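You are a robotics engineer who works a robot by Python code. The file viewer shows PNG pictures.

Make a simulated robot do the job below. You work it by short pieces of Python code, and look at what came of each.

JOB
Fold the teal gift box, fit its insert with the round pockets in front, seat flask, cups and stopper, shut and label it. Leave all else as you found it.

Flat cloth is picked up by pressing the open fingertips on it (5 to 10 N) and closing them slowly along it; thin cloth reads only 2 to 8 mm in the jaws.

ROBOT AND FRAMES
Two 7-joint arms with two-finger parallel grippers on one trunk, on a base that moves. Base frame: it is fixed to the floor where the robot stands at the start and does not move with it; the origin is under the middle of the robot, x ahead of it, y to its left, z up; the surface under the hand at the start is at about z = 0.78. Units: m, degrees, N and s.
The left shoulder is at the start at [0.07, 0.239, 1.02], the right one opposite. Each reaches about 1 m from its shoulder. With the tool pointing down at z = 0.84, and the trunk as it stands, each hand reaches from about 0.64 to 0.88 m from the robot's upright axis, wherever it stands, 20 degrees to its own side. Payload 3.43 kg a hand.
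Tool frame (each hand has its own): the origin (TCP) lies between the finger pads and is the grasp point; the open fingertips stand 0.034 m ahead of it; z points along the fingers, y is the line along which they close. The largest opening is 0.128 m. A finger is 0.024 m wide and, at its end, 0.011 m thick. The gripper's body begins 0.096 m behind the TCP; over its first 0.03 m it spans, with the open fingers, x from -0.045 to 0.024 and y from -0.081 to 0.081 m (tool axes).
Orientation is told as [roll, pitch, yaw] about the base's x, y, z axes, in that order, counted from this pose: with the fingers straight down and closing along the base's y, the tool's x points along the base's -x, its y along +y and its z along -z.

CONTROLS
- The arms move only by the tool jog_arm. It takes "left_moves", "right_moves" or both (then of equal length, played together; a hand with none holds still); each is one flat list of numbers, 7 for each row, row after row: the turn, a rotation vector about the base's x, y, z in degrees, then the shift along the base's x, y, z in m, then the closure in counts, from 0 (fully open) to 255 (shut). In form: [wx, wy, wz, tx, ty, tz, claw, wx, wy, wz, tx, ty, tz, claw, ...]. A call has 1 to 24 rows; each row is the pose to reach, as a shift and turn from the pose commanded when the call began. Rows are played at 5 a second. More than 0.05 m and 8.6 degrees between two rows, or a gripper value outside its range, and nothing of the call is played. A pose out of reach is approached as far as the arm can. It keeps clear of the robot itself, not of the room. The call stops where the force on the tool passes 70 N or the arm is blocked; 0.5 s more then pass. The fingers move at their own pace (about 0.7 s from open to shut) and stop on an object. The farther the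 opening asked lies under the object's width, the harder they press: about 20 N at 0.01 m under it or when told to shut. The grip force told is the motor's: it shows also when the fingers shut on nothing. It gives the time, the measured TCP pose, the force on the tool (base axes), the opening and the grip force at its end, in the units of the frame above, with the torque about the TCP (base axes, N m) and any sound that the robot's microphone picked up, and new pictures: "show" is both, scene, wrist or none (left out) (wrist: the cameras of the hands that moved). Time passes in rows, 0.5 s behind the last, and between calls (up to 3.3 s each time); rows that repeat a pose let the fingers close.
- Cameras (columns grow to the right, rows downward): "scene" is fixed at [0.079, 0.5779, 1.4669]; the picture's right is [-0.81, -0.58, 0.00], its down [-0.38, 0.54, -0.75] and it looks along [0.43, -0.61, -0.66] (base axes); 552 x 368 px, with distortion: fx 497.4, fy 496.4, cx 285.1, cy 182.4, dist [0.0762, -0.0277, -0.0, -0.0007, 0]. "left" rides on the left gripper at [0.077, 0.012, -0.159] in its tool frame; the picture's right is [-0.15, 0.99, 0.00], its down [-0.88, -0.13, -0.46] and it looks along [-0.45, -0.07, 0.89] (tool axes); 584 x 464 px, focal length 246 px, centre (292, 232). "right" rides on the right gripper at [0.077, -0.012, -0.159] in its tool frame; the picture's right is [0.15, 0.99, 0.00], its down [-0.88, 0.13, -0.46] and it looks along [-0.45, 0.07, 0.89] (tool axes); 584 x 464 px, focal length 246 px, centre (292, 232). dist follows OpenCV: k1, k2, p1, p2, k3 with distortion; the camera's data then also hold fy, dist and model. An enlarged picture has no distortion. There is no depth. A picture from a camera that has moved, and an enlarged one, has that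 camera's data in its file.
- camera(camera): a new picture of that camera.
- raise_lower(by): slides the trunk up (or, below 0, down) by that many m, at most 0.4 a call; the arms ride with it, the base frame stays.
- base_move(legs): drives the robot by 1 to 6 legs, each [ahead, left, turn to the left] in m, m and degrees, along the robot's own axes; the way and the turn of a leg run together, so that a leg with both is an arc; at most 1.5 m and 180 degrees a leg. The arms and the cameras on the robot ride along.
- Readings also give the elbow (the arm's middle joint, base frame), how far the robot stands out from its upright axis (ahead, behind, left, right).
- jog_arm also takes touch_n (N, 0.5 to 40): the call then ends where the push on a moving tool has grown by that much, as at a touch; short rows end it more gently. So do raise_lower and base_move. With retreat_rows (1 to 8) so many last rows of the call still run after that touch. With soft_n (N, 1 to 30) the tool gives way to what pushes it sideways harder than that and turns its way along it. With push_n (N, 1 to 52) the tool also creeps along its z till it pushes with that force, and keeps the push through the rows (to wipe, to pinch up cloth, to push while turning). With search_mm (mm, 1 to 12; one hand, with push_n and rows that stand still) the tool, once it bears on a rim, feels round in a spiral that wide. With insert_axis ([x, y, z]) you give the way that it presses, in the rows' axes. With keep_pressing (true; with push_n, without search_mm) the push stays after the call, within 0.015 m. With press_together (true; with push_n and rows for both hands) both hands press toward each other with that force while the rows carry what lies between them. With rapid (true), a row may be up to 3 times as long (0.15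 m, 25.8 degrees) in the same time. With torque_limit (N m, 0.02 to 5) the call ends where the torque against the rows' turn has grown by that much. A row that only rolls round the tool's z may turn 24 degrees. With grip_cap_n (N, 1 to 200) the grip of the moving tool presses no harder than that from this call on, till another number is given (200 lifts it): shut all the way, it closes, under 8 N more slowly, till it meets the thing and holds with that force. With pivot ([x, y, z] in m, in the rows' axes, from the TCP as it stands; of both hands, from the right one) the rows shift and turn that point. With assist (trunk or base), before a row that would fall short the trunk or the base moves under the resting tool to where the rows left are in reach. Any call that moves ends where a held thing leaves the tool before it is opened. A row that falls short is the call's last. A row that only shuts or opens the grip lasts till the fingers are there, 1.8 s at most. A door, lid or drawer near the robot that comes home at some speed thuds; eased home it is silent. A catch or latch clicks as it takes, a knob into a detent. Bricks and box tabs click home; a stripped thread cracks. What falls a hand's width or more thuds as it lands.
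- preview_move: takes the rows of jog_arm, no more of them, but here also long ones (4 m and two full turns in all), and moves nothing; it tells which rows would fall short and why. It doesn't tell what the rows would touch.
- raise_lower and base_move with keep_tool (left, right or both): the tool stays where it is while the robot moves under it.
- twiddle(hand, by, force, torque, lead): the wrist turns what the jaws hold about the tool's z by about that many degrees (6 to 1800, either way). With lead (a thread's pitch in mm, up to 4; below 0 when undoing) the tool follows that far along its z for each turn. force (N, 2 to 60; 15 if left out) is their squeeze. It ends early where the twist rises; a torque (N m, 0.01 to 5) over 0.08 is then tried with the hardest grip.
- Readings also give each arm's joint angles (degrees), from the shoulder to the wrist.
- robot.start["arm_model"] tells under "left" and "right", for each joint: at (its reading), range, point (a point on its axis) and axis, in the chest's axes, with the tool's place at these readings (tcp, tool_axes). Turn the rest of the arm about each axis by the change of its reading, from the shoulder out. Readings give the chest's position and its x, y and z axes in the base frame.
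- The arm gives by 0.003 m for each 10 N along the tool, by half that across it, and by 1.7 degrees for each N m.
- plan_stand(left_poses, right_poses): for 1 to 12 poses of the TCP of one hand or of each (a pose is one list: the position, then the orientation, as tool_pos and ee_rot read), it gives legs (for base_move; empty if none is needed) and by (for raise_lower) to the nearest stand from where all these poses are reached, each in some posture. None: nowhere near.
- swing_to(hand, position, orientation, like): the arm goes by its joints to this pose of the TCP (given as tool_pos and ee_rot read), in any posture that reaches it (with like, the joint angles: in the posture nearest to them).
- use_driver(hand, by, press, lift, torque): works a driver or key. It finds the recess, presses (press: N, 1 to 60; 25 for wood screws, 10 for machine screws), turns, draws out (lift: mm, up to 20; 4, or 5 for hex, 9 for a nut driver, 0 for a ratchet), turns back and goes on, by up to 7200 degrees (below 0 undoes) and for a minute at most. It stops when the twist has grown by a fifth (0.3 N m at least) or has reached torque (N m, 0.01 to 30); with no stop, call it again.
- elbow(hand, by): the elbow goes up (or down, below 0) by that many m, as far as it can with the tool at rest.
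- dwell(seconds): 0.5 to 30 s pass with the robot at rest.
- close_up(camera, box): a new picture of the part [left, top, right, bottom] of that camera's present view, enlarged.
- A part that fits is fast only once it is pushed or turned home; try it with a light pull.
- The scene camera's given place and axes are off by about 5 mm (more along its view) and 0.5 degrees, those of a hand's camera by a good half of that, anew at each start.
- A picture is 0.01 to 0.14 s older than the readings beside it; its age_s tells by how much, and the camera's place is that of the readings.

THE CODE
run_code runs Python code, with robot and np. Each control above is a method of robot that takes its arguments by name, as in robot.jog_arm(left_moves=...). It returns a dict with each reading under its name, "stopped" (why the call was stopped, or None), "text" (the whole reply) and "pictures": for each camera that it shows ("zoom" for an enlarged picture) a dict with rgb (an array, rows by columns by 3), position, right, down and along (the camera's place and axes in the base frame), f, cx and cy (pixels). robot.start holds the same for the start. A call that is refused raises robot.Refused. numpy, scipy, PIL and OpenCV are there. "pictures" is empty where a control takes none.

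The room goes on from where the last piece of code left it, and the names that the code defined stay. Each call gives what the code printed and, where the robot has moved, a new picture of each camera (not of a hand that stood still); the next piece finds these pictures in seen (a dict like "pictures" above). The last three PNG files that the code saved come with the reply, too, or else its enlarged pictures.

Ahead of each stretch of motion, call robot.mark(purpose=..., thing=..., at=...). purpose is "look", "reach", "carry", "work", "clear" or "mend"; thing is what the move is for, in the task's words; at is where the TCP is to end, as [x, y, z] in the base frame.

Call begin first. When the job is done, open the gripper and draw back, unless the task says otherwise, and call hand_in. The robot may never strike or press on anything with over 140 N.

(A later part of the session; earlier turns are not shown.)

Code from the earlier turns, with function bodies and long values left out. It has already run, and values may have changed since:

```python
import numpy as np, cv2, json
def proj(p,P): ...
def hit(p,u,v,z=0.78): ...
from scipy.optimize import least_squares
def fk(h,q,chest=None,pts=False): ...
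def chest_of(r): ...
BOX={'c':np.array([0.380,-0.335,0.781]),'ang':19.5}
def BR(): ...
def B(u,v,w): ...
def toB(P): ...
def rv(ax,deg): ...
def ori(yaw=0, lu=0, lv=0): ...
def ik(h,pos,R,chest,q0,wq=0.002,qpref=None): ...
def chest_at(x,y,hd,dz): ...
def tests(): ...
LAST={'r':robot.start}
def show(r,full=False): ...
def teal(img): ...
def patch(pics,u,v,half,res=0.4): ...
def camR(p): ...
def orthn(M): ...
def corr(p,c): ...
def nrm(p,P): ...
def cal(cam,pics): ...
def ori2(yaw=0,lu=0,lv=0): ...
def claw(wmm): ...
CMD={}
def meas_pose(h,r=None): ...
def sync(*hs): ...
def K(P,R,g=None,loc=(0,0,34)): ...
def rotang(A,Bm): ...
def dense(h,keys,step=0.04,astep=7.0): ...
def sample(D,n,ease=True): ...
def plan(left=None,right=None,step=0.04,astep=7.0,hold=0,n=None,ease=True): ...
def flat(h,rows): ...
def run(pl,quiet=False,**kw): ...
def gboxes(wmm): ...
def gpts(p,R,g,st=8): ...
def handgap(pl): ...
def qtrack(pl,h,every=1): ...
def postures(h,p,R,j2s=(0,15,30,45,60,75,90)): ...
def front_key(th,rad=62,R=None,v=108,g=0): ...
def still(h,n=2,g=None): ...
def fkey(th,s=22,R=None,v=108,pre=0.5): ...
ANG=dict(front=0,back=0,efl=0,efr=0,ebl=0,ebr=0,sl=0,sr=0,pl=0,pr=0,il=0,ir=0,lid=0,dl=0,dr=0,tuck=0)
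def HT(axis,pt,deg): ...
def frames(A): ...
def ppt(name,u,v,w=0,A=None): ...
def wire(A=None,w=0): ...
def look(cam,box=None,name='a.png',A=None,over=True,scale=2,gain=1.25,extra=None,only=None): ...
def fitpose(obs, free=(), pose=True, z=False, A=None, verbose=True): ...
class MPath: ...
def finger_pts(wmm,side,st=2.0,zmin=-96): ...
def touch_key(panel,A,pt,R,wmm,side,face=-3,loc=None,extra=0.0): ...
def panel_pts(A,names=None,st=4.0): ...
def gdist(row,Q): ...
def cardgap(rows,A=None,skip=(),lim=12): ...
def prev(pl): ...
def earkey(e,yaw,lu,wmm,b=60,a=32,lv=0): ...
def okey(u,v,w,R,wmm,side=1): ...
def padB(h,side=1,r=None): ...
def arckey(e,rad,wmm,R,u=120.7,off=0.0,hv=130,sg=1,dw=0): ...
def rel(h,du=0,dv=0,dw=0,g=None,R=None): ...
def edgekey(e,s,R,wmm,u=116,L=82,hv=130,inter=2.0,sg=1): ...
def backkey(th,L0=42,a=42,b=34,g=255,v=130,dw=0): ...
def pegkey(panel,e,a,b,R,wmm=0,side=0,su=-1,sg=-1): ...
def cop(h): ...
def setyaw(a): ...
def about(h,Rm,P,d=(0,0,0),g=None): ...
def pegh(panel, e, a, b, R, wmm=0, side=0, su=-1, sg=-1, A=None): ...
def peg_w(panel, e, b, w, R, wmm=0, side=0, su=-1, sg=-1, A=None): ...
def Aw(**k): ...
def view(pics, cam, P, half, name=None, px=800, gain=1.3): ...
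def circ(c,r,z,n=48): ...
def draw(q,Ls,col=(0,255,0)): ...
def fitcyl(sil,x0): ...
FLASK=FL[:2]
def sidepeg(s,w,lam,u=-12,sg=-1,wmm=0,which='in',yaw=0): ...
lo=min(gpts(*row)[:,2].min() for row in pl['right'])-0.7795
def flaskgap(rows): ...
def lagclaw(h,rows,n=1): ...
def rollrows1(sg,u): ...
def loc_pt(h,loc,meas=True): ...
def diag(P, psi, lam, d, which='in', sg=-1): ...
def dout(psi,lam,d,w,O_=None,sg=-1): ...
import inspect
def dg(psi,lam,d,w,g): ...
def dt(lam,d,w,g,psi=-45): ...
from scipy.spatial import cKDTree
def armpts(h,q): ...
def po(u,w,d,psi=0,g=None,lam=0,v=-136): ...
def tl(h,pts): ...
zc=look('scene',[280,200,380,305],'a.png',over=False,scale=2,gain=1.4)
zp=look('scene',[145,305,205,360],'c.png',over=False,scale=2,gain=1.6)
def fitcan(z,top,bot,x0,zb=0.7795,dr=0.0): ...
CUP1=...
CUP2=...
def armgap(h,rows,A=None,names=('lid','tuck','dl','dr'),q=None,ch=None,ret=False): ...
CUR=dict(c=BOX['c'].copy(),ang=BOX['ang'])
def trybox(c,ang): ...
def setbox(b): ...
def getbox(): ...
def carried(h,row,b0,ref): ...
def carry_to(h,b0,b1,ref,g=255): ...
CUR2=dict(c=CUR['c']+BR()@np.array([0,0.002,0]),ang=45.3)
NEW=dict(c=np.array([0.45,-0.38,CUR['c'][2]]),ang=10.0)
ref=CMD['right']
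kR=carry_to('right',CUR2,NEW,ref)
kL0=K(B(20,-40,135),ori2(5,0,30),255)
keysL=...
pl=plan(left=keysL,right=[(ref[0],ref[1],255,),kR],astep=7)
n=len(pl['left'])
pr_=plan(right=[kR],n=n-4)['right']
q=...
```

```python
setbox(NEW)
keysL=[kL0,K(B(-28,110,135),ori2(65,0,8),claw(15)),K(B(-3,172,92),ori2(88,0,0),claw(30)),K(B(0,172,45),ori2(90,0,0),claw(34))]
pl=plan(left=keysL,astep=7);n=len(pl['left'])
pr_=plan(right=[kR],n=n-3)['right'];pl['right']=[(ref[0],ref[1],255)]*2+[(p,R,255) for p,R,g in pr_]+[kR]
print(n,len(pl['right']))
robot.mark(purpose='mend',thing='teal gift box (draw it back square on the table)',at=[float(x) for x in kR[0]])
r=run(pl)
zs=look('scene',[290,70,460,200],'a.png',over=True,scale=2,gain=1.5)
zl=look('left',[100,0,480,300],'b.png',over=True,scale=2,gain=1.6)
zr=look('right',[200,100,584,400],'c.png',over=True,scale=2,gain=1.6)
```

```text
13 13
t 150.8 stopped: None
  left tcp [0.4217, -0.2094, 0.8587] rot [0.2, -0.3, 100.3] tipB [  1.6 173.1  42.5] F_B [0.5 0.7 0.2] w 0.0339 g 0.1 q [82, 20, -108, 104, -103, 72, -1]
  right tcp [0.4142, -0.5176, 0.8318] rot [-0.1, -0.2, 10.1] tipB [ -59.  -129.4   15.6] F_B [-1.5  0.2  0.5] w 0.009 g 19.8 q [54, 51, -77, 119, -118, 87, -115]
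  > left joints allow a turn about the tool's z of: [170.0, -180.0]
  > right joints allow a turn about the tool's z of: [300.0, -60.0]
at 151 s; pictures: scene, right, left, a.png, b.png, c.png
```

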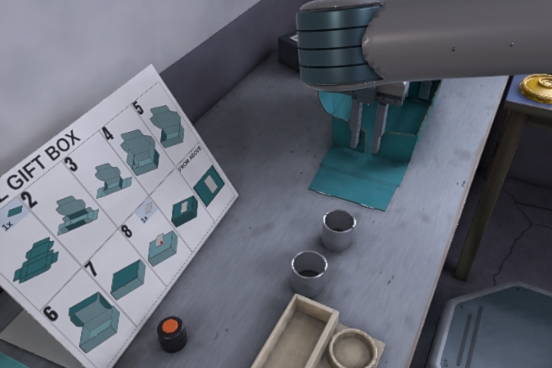

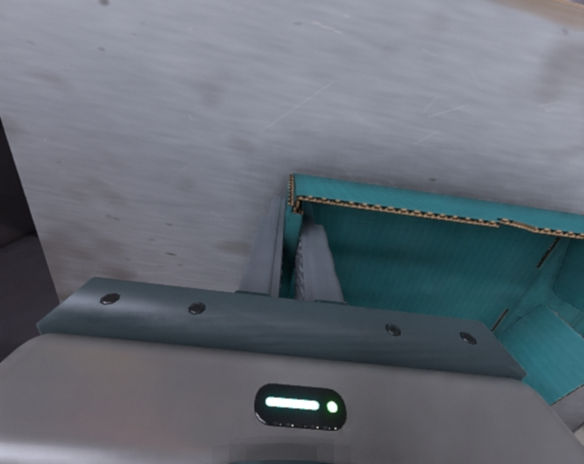

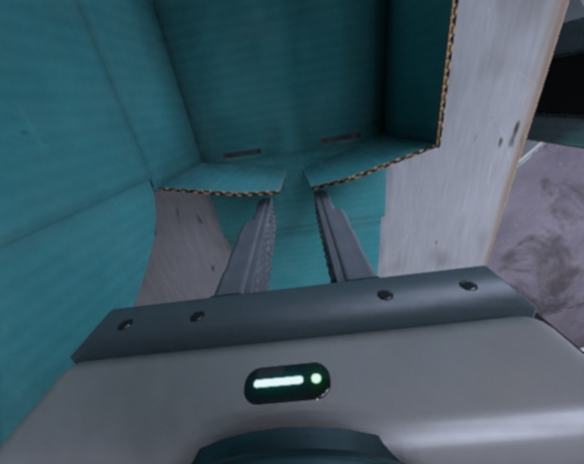

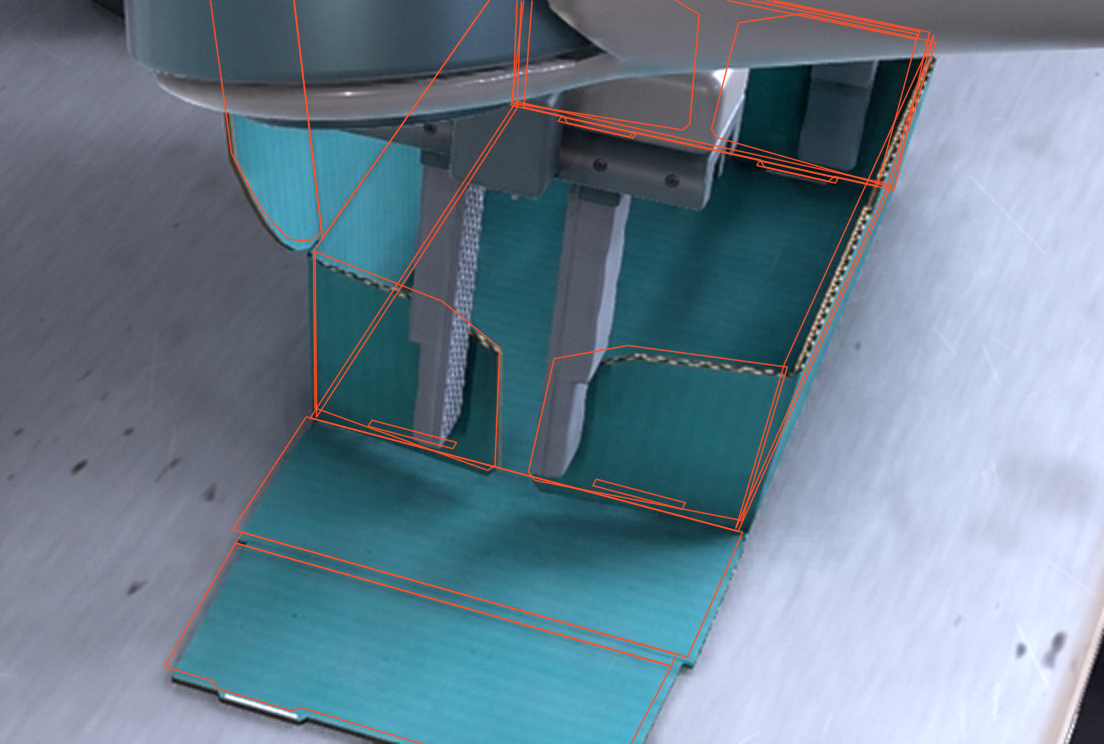

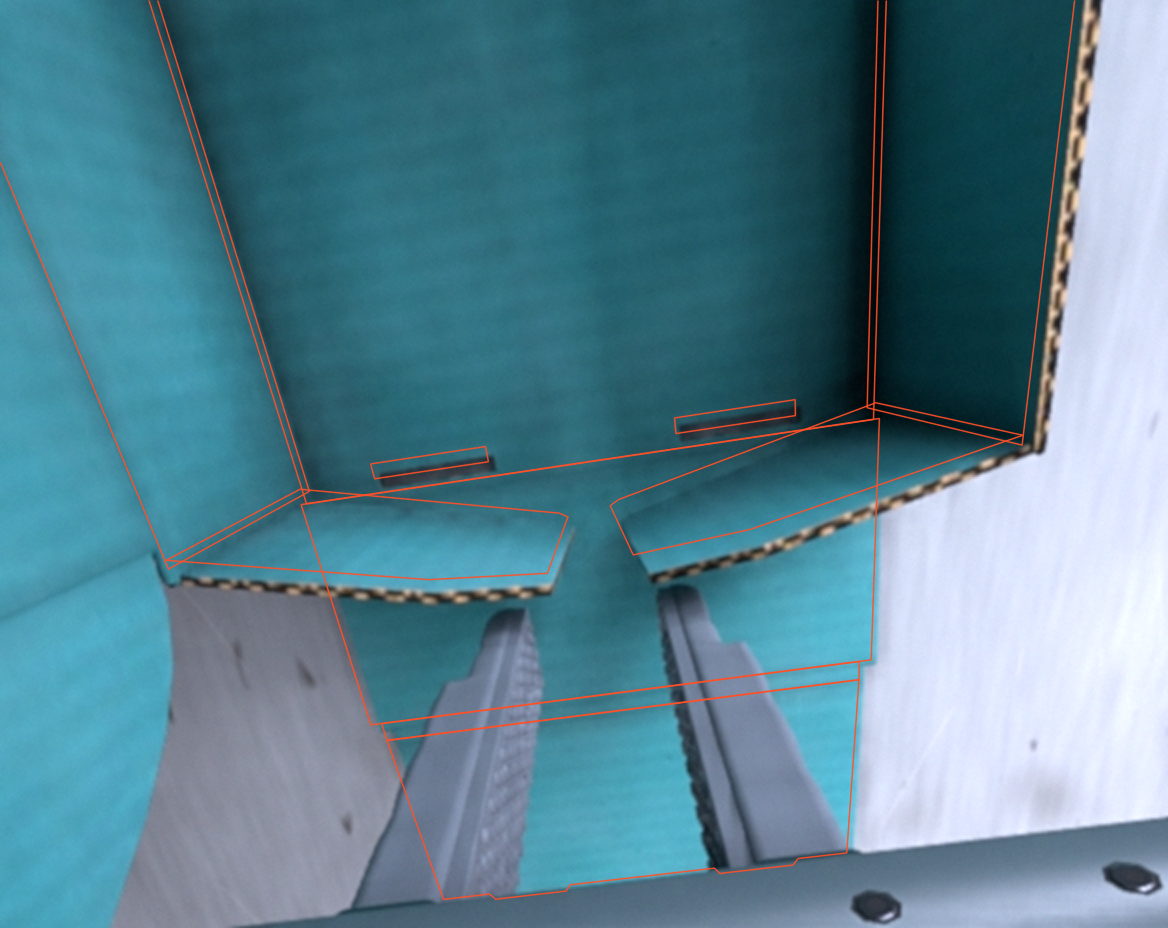

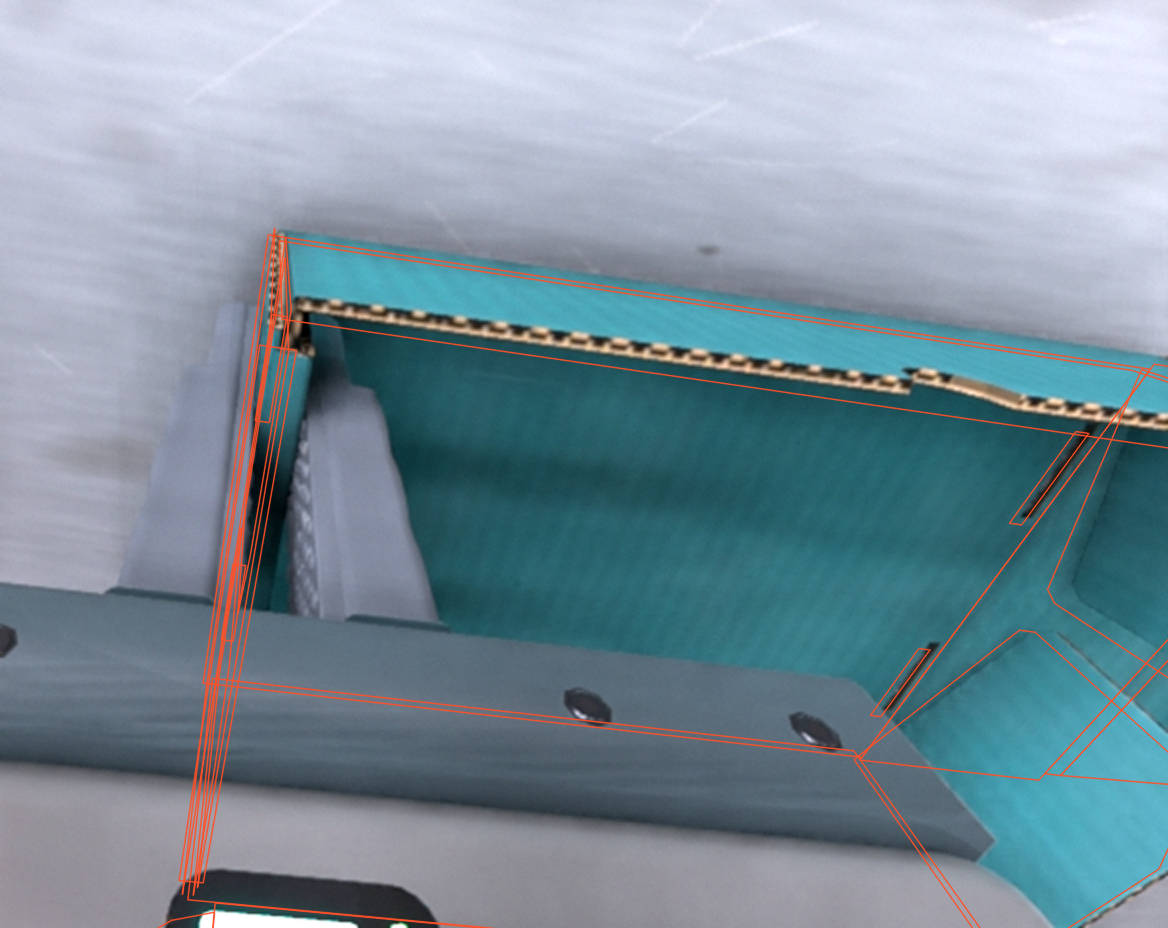

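```python
obs=[(zl,380,480,'floor',63.5,126.8),(zl,494,463,'floor',28.3,126.8),(zl,680,433,'floor',-28.3,126.8),(zl,799,415,'floor',-63.5,126.8),
(zl,1040,448,'front',-164.6,130,-1.3),(zl,182,580,'ebl',162.5,132,-1.3),(zl,551,589,'ebl',147,212,-1.3),(zl,652,579,'efl',-147,212,-1.3),
(zs,173,677,'il',81,294),(zs,694,665,'sl',-88,211.5),(zs,239,539,'sl',88,211.5),(zs,797,373,'front',-164.6,130,-1.3),(zs,500,353,'ebl',147,212,-1.3),
(zr,1026,516,'floor',-28.3,126.8),(zr,935,645,'floor',28.3,126.8),(zr,300,303,'front',-164.6,-130,-1.3),(zr,281,233,'sr',-88,-133.3,-1.3)]
fitpose(obs,free=('front','back','efl','ebl'))
print(padB('right',1),padB('right',-1),loc_pt('left',(0,0,34)))
Re=ori2(90,0,0)
ek=[(150,34,34),(128,28,42),(106,24,60),(90,22,92),(81,22,118),(78,22,128)]
rows=[K(B(0,v,w),Re,claw(d)) for v,w,d in ek]
def earneed(row,name):
    for a in range(70,179):
        Q=panel_pts(Aw(**{name:a}),[name],st=4)[name]
        if gdist(row,Q)>1.3 and a>=lo: return a
for name in ('efl','ebl'):
    lo=70;o=[]
    for row in rows: lo=earneed(row,name) or 179;o.append(lo)
    print(name,o)
cardgap(rows,skip=('efl','ebl'),lim=14);print(handgap({'left':rows}))
```

```text
box [ 0.4486 -0.3774  0.7822] 10.5 {'front': np.float64(84.8), 'back': np.float64(85.0), 'efl': np.float64(77.3), 'ebl': np.float64(77.8)} res mm [ 0.6  0.5  0.5  0.2  0.8  0.2  0.9 -0.1  1.   0.7  0.8  0.5  0.5  0.2
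  0.5 -0.2 -1.2 -0.6 -0.2 -0.8 -1.2 -0.8 -0.2 -1.  -0.4 -0.8  0.1  1.4
  0.   0.4 -0.9  0.7 -1.1 -0.9]
[ -59.27145711 -127.1313522    15.58142661] [ -59.33477192 -136.13111578   15.59713447] [  4.01434367 170.27674928  42.48969481]
efl [85, 107, 131, 153, 167, 172]
ebl [85, 107, 131, 153, 167, 172]
  row 5 {'front': 9, 'back': 9, 'lid': 11}
[103, 80, 59, 43, 34, 31]
at 151 s; pictures: none, as the robot has not moved
```

```python
pin=plan(left=rows,step=0.022,ease=False)['left']
out=[K(B(0,v,w),Re,claw(d)) for v,w,d in [(78,22,128),(92,24,122),(114,28,98),(138,34,66),(164,42,40)]]
allr=pin+out
print(len(allr),[(round(toB(r[0])[1]),round(128*(1-r[2]/255))) for r in allr])
robot.mark(purpose='work',thing='left ears of the teal gift box',at=[float(x) for x in rows[-1][0]])
r=run({'left':allr})
zl=look('left',[100,0,480,300],'b.png',A=Aw(efl=88,ebl=88),over=True,scale=2,gain=1.6,only=['floor','efl','ebl'])
zr=look('right',[200,100,584,400],'c.png',A=Aw(efl=88,ebl=88),over=True,scale=1.5,gain=1.6,only=['floor','efl','ebl'])
```

```text
10 [(151, 34), (131, 41), (111, 56), (91, 90), (78, 128), (78, 128), (92, 122), (114, 98), (138, 66), (164, 40)]
t 153.5 stopped: None
  left tcp [0.4205, -0.2165, 0.8575] rot [0.1, 0.1, 100.7] tipB [  1.6 163.3  41.3] F_B [-0.5 -0.9 -1. ] w 0.0399 g 0.0 q [82, 20, -108, 104, -103, 72, 0]
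  right tcp [0.4143, -0.5177, 0.8318] rot [0.1, -0.2, 10.2] tipB [ -59.2 -131.6   15.6] F_B [ 0.2 -0.6  1.7] w 0.0089 g 19.8 q [54, 52, -77, 119, -118, 86, -115]
  > left joints allow a turn about the tool's z of: [170.0, -180.0]
at 154 s; pictures: scene, left, b.png, c.png
```

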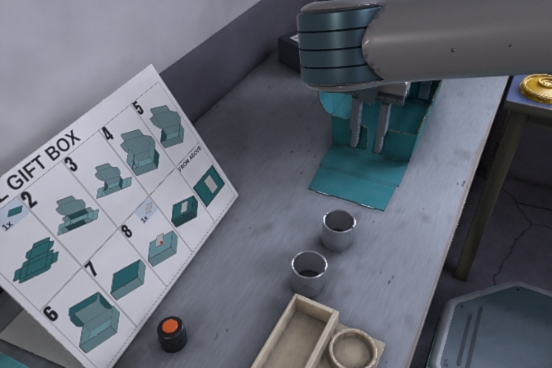

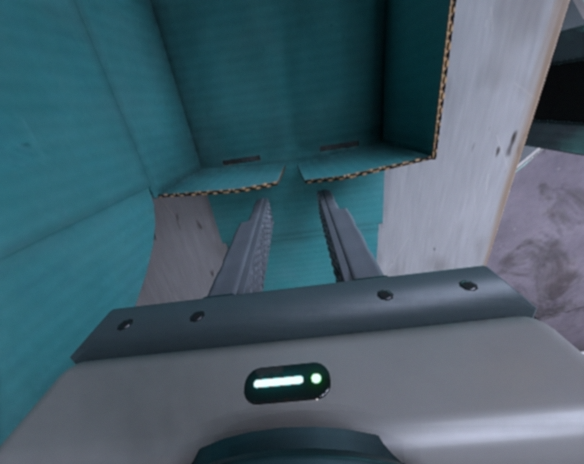

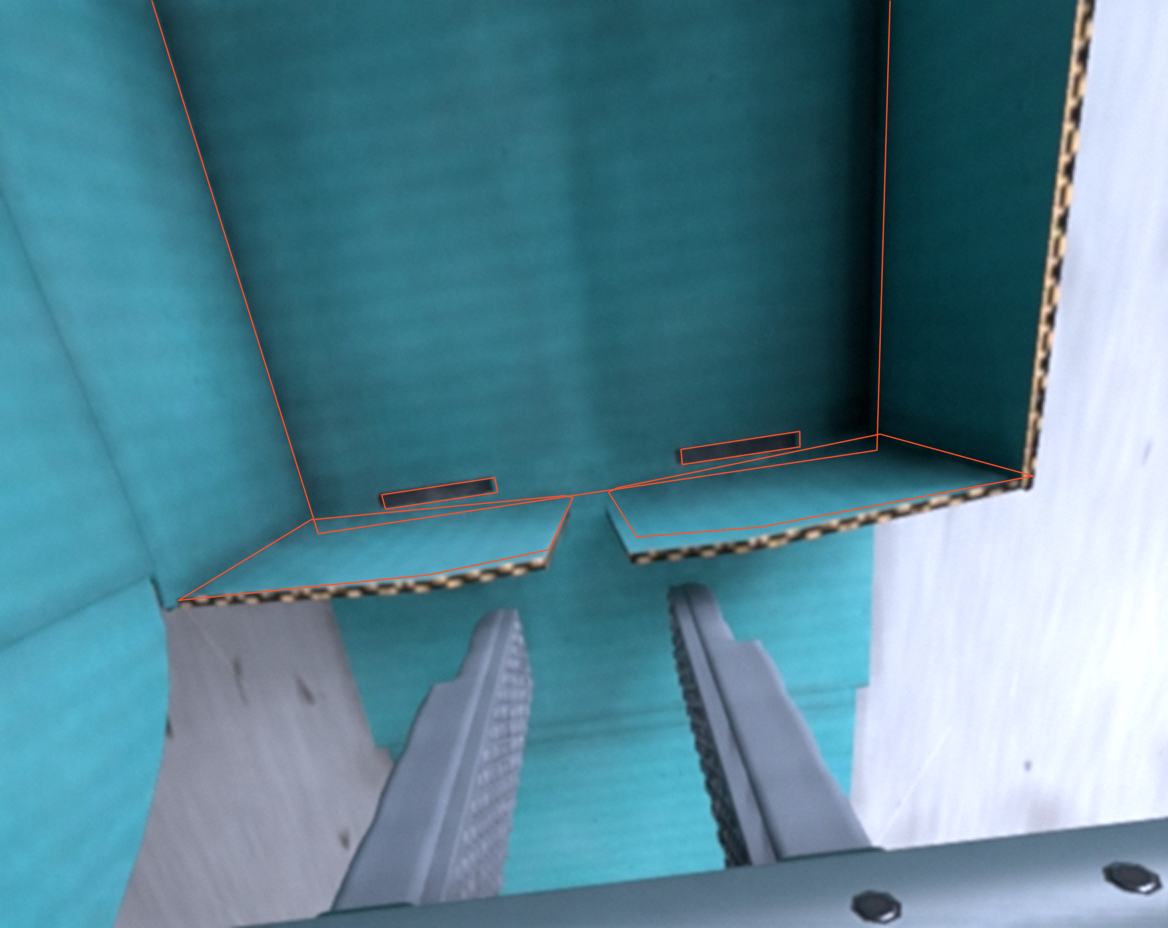

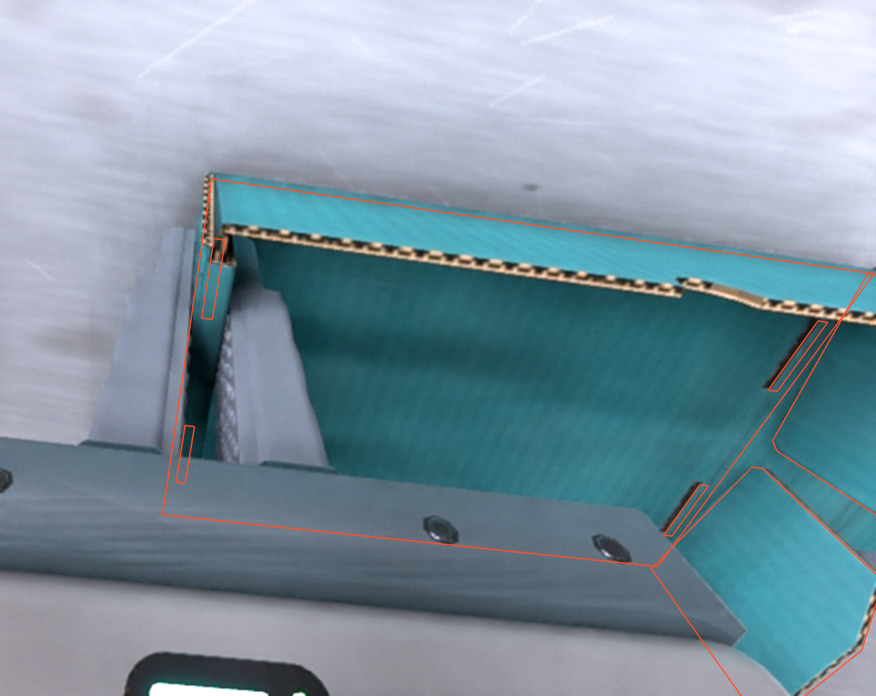

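```python
ANG.update(efl=86.5,ebl=87)
U=-55
keysL=[K(B(-14,215,58),ori2(60,0,10),255),K(B(-45,305,62),ori2(15,0,27),255),sidepeg(314,45,32,u=U,sg=1),sidepeg(312,18,33,u=U,sg=1)]
pl=plan(left=keysL,astep=8);n=len(pl['left'])
R_flat=(CMD['right'][0].copy(),CMD['right'][1].copy(),255)
tilt=lambda a: about('right',rv('u',a),(-59,-135,-3),g=255)
T=[tilt(a) for a in (2,4.5,6.5,7.5)]
print(toB(T[-1][0]+T[-1][1][:,2]*0.034),(BR().T@T[-1][1]).round(2))
pl['right']=[R_flat]*(n-3)+T[:3];pl['left'].append(pl['left'][-1]);pl['right'].append(T[3])
def cupgap(rows,C):
    o=1e9
    for row in rows:
        Q=gpts(*row[:3]);o=min(o,np.hypot(np.maximum(np.linalg.norm(Q[:,:2]-C[:2],axis=1)-C[2],0),np.maximum(Q[:,2]-0.7795-C[3],0)).min())
    return round(o*1000)
print(n,[loc.round().tolist() for loc in [toB(p+R@np.array([0,-0.009,0.034])) for p,R,g in pl['left']]])
print(cupgap(pl['left'],CUP1),cupgap(pl['left'],CUP2),flaskgap(pl['right']),armgap('left',pl['left'][::3]));cardgap(pl['left'],lim=15)
print(min(gpts(*pl['left'][-1])[:,2]),min(gpts(*T[3])[:,2]))
```

```text
[ -59.77230649 -131.29297441   13.4154451 ] [[-1.    0.    0.01]
 [ 0.    0.99  0.12]
 [-0.01  0.12 -0.99]]
14 [[7.0, 171.0, 44.0], [4.0, 182.0, 48.0], [-0.0, 194.0, 53.0], [-4.0, 205.0, 57.0], [-9.0, 218.0, 59.0], [-14.0, 232.0, 60.0], [-20.0, 246.0, 61.0], [-26.0, 260.0, 63.0], [-32.0, 274.0, 64.0], [-39.0, 289.0, 65.0], [-45.0, 301.0, 62.0], [-51.0, 309.0, 51.0], [-55.0, 313.0, 35.0], [-55.0, 312.0, 18.0], [-55.0, 312.0, 18.0]]
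13 40 101 [(103, 38, 0), (133, 31, 0), (183, 25, 0), (241, 23, 0), (279, 27, 0)]
0.7893181976870927 0.7941657925002453
at 154 s; pictures: none, as the robot has not moved
```

```python
robot.mark(purpose='reach',thing='left side flap of the teal gift box',at=[float(x) for x in pl['left'][-1][0]])
r=run(pl)
print(loc_pt('left',(0,-9,34)))
zs=look('scene',[280,90,450,240],'a.png',over=False,scale=1.5,gain=1.5)
zl=look('left',[100,0,480,300],'b.png',over=True,scale=1.5,gain=1.6,only=['il','sl'])
```

```text
t 157.9 stopped: None
  left tcp [0.334, -0.0551, 0.8229] rot [-33.0, 0.2, 10.6] tipB [-54.  319.3  12.2] F_B [-0.1 -0.1  0.3] w 0.0001 g 15.6 q [78, 58, -117, 116, -92, 32, -128]
  right tcp [0.4134, -0.5228, 0.8307] rot [6.9, 0.0, 10.2] tipB [ -61.1 -132.5   14.7] F_B [-0.1  0.5  0.5] w 0.0089 g 19.9 q [52, 56, -75, 119, -113, 79, -121]
  > left joints allow a turn about the tool's z of: [40.0, -300.0]
  > right joints allow a turn about the tool's z of: [310.0, -50.0]
[-54.01030301 311.73350008  17.07611748]
at 158 s; pictures: scene, right, left, a.png, b.png
```

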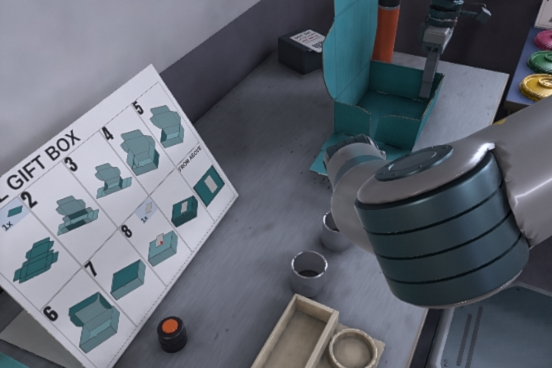

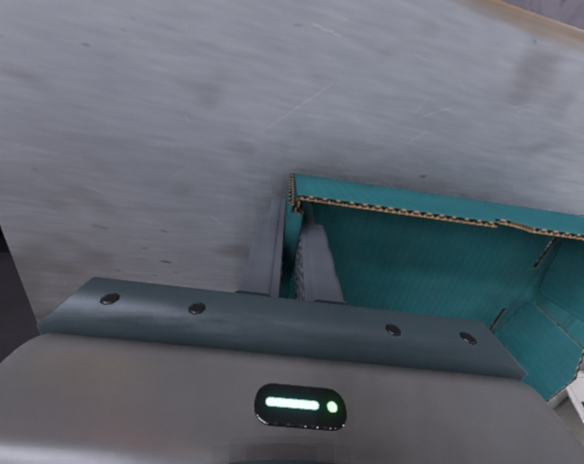

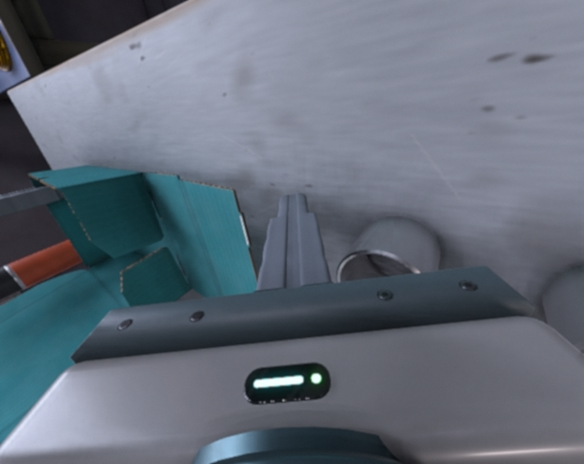

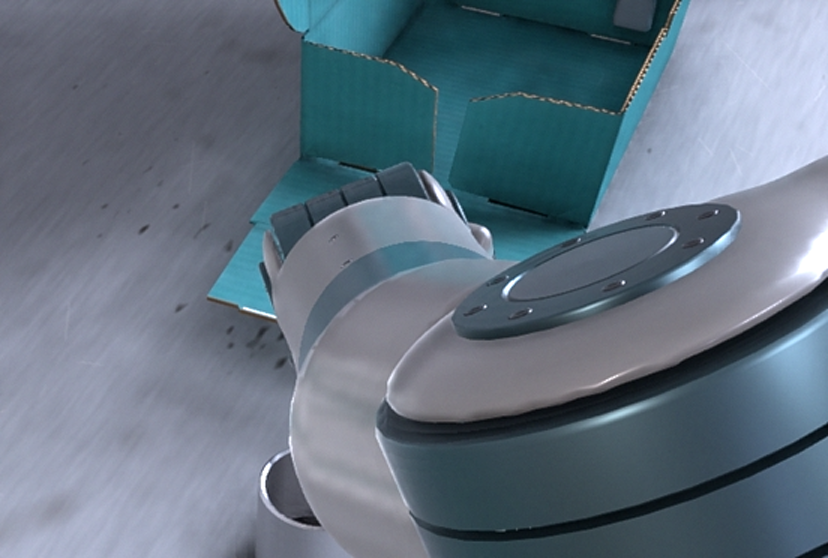

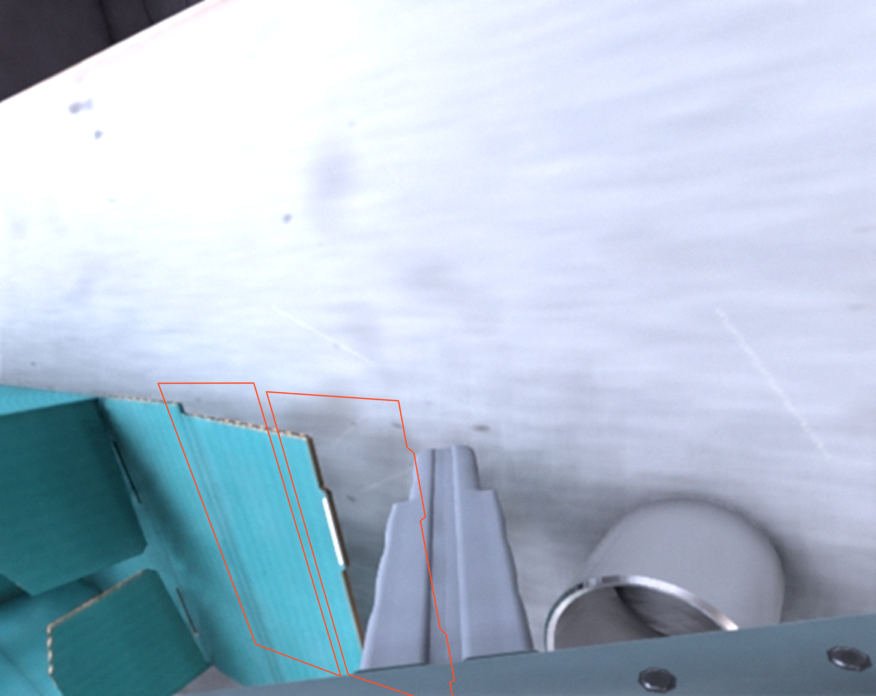

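```python
P_=[(296,17,33),(281,20,33),(272,35,34),(262,50,35),(245,71,37),(228,86,39),(208,91,40),(188,87,41),(169,77,42),(152,68,42),(141,66,42)]
L=[sidepeg(s,w,l,u=U,sg=1) for s,w,l in P_]
Rf=(R_flat[0]-np.array([0,0,0.001]),R_flat[1],255)
Rr=[T[3],T[3],T[3],T[2],T[1],T[0],Rf,Rf,Rf,Rf,Rf]
pl={'left':L,'right':Rr}
print(handgap(pl),cupgap(L,CUP1));cardgap(L,skip=('sl','pl','il'),lim=12)
robot.mark(purpose='work',thing='left side wall of the teal gift box',at=[float(x) for x in L[-1][0]])
r=run(pl)
print(loc_pt('left',(0,-9,34)))
A1=Aw(sl=85,pl=8,il=8)
zl=look('left',[60,40,440,320],'b.png',A=A1,over=True,scale=1.5,gain=1.6,only=['il','sl','front','floor'])
zr=look('right',[330,130,584,400],'c.png',A=A1,over=True,scale=1.5,gain=1.6,only=['floor','efl','ebl','sl'])
```

```text
[373, 358, 353, 339, 311, 284, 258, 239, 223, 210, 200] 25
  row 10 {'efl': 5}
t 160.6 stopped: None
  left tcp [0.3649, -0.2203, 0.8663] rot [-41.7, 0.2, 10.7] tipB [-53.7 147.1  58.7] F_B [-0.7  1.9  1.6] w 0.0001 g 15.8 q [75, 42, -109, 119, -108, 29, -100]
  right tcp [0.4144, -0.5174, 0.8308] rot [-0.4, -0.1, 9.8] tipB [ -59.1 -131.6   14.6] F_B [ 0.9 -1.9  4.3] w 0.0089 g 19.8 q [54, 51, -77, 120, -117, 87, -115]
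  > left joints allow a turn about the tool's z of: [140.0, -290.0]
  > right joints allow a turn about the tool's z of: [310.0, -60.0]
[-53.66957194 140.39692832  64.69051479]
at 161 s; pictures: scene, right, left, b.png, c.png
```

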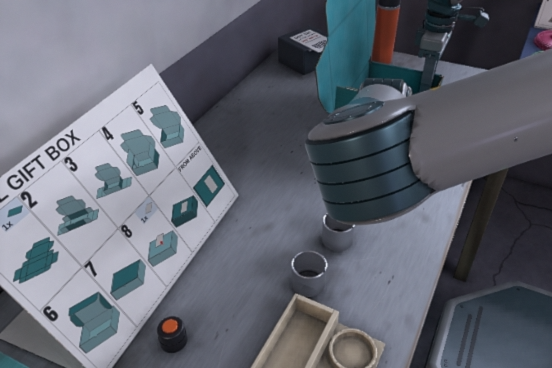

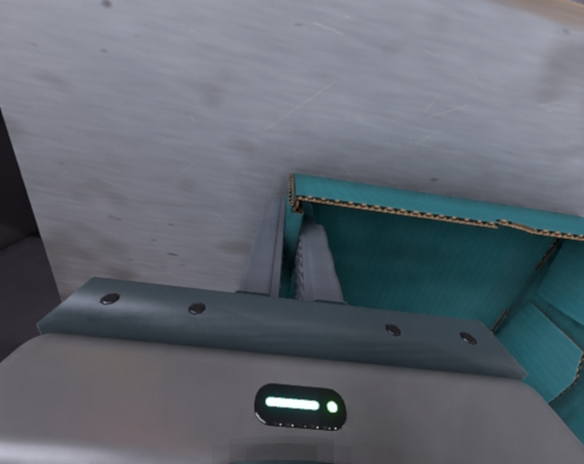

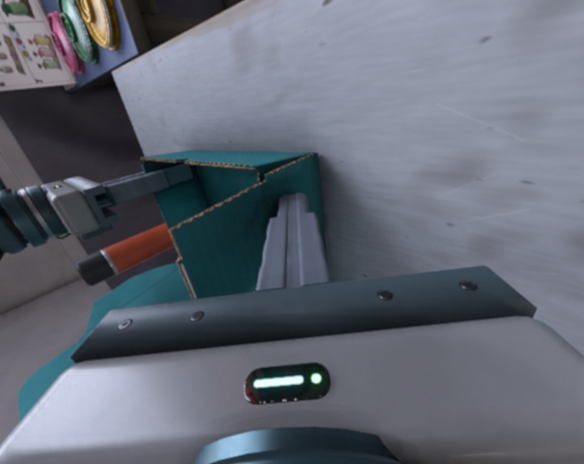

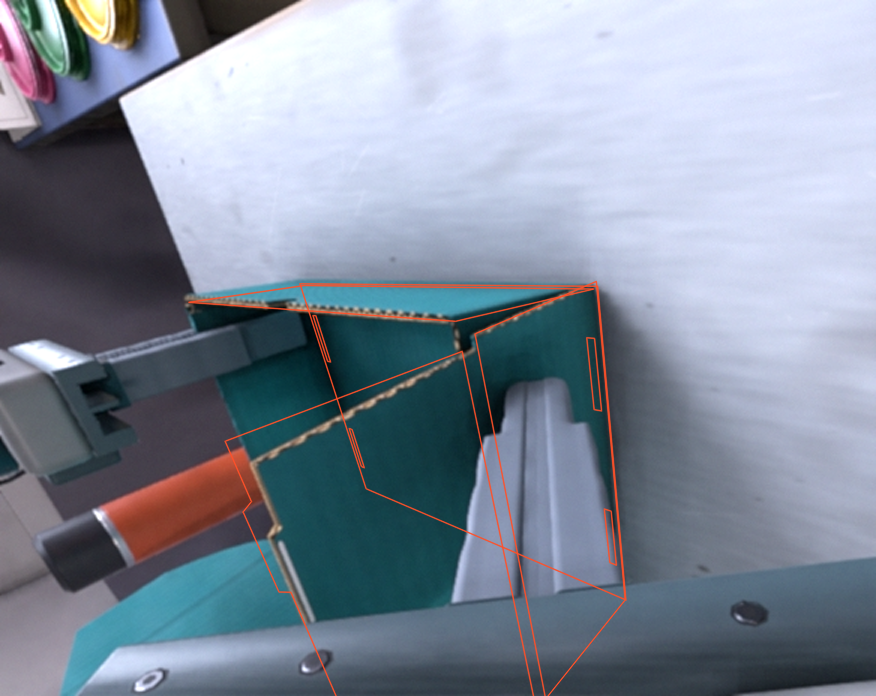

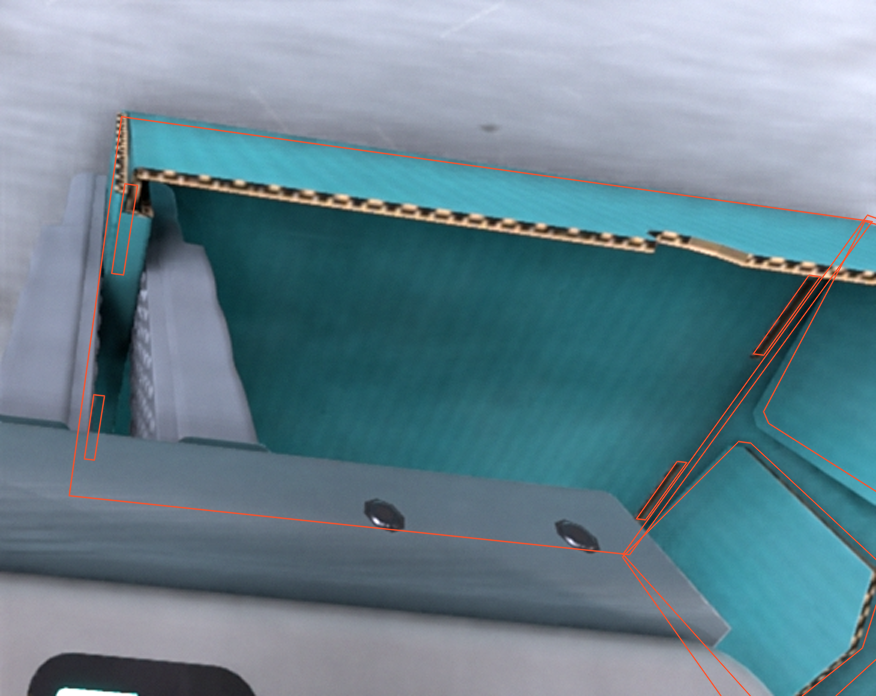

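```python
A_=[(139,75,43,0),(139,84,44,4),(137,92,45,12),(129,97,45,22),(120,100,44,31),(111,100,43,39),(102,98,41,46)]
B_=[(141,63,36,53),(140,62,30,59),(139.5,60,24,59),(139,58,19,59),(139,56,14,55)]
L=[sidepeg(s,w,l,u=U,sg=1,wmm=d) for s,w,l,d in A_]+[sidepeg(s,w,l,u=U,sg=1,wmm=d,which='out') for s,w,l,d in B_]
L=lagclaw('left',L)
print(handgap({'left':L}),[round(128*(1-r[2]/255)) for r in L])
r=run({'left':L})
print(padB('left',1),padB('left',-1))
A1=Aw(sl=87,pl=52,il=52)
zl=look('left',[120,100,420,320],'b.png',A=A1,over=True,scale=2,gain=1.6,only=['il','sl','front'])
zr=look('right',[400,180,584,400],'c.png',A=A1,over=False,scale=1.5,gain=1.8)
```

```text
[195, 194, 192, 184, 174, 165, 156, 145, 137, 133, 129, 117, 117] [0, 0, 4, 12, 22, 31, 39, 46, 53, 59, 59, 59, 55]
t 163.6 stopped: None
  left tcp [0.3731, -0.2697, 0.8808] rot [-14.5, -0.1, 10.6] tipB [-54.6 111.2  65.7] F_B [-0.5 -1.9  7.4] w 0.0556 g 1.2 q [85, 22, -110, 116, -108, 58, -79]
  right tcp [0.414, -0.5178, 0.8317] rot [-0.5, -0.1, 10.0] tipB [ -59.6 -132.    15.5] F_B [ 0.  -3.1  4.5] w 0.0089 g 20.3 q [54, 51, -77, 120, -118, 87, -115]
  > left joints allow a turn about the tool's z of: [110.0, -280.0]
[-54.6066388  138.06916025  58.71149846] [-54.53955069  84.24018777  72.63260549]
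at 164 s; pictures: scene, left, b.png, c.png
```

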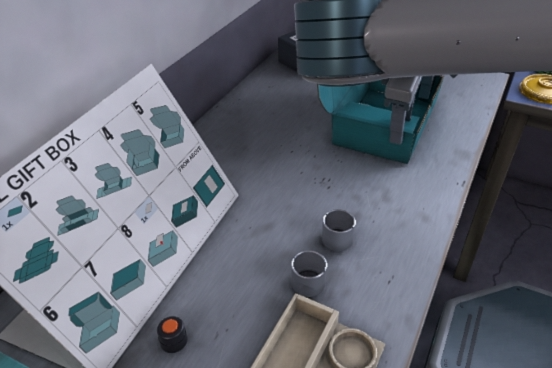

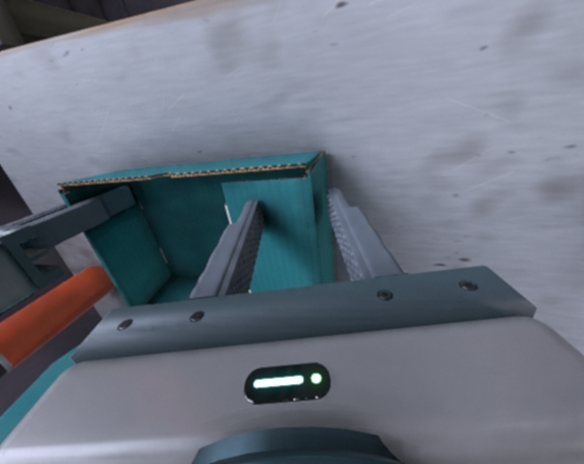

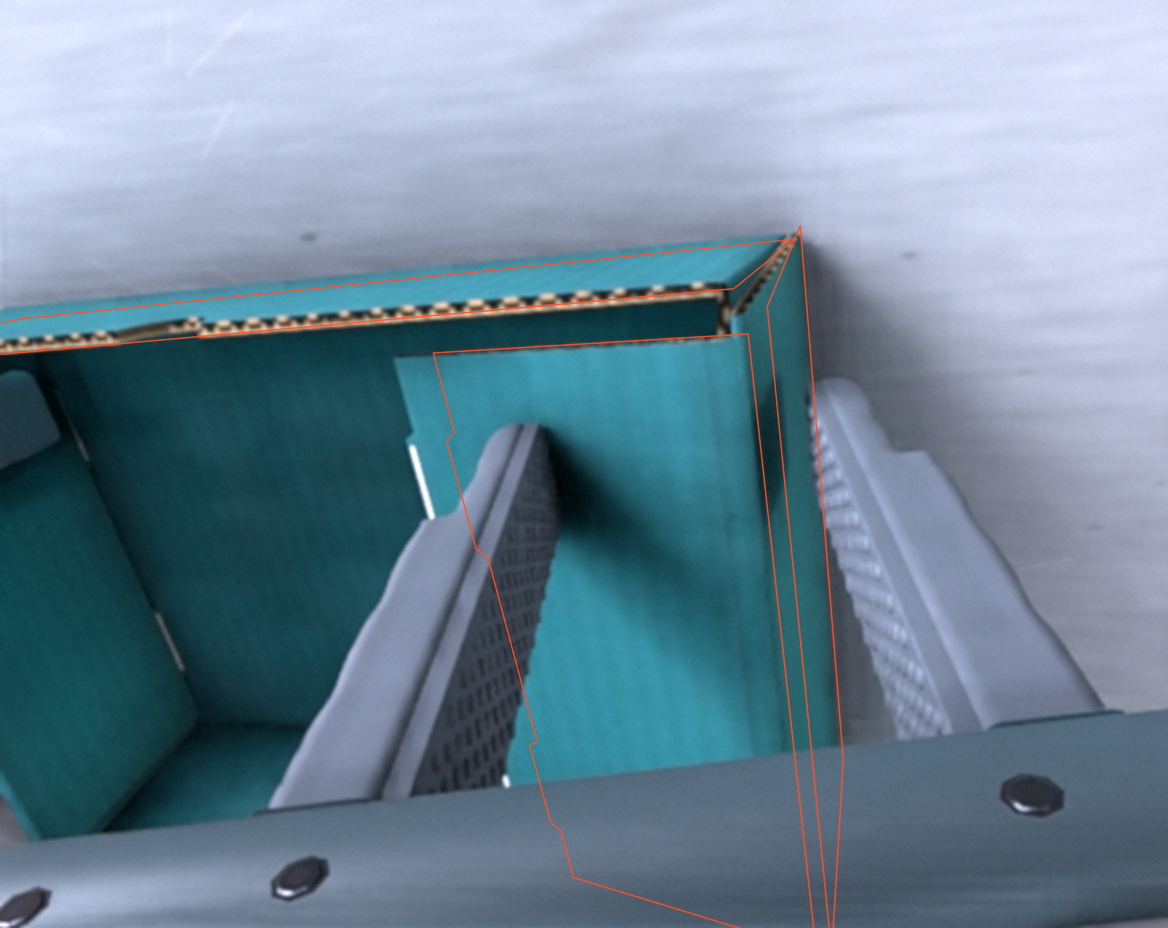

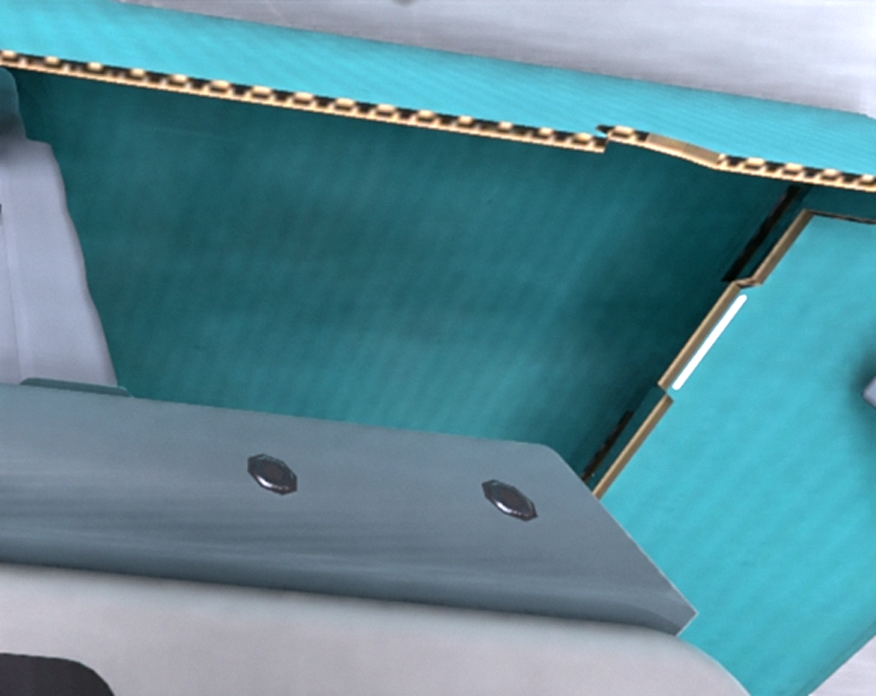

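```python
ANG.update(sl=92,pl=50,il=50,efl=92,ebl=92)
obs=[(zl,396,358,'il',-81,294,-2.6),(zl,733,317,'sl',-88,211.5,-1.3),(zl,795,233,'sl',-88,133.3,-1.3),(zl,722,290,'front',-164.6,130,-1.3),(zr,808,211,'il',-81,294,-2.6),(zr,672,396,'il',-29,294,-2.6)]
fitpose(obs,free=('sl','il','front'),pose=False)
zr=look('right',[500,215,584,350],'c.png',over=False,scale=2,gain=3.5)
zr=look('right',[500,215,584,350],'a.png',over=True,scale=2,gain=3.5,only=['efl','ebl','floor'])
zl=look('left',[290,150,335,190],'b.png',over=False,scale=1.5,gain=1.8)
```

```text
box [ 0.4486 -0.3774  0.7822] 10.5 {'sl': np.float64(94.3), 'il': np.float64(49.8), 'front': np.float64(85.8)} res mm [ 0.5 -1.1 -2.1 -1.3  2.7 -2.   2.2 -0.2  0.8 -0.3  0.7 -0.3]
at 164 s; pictures: c.png, a.png, b.png
```

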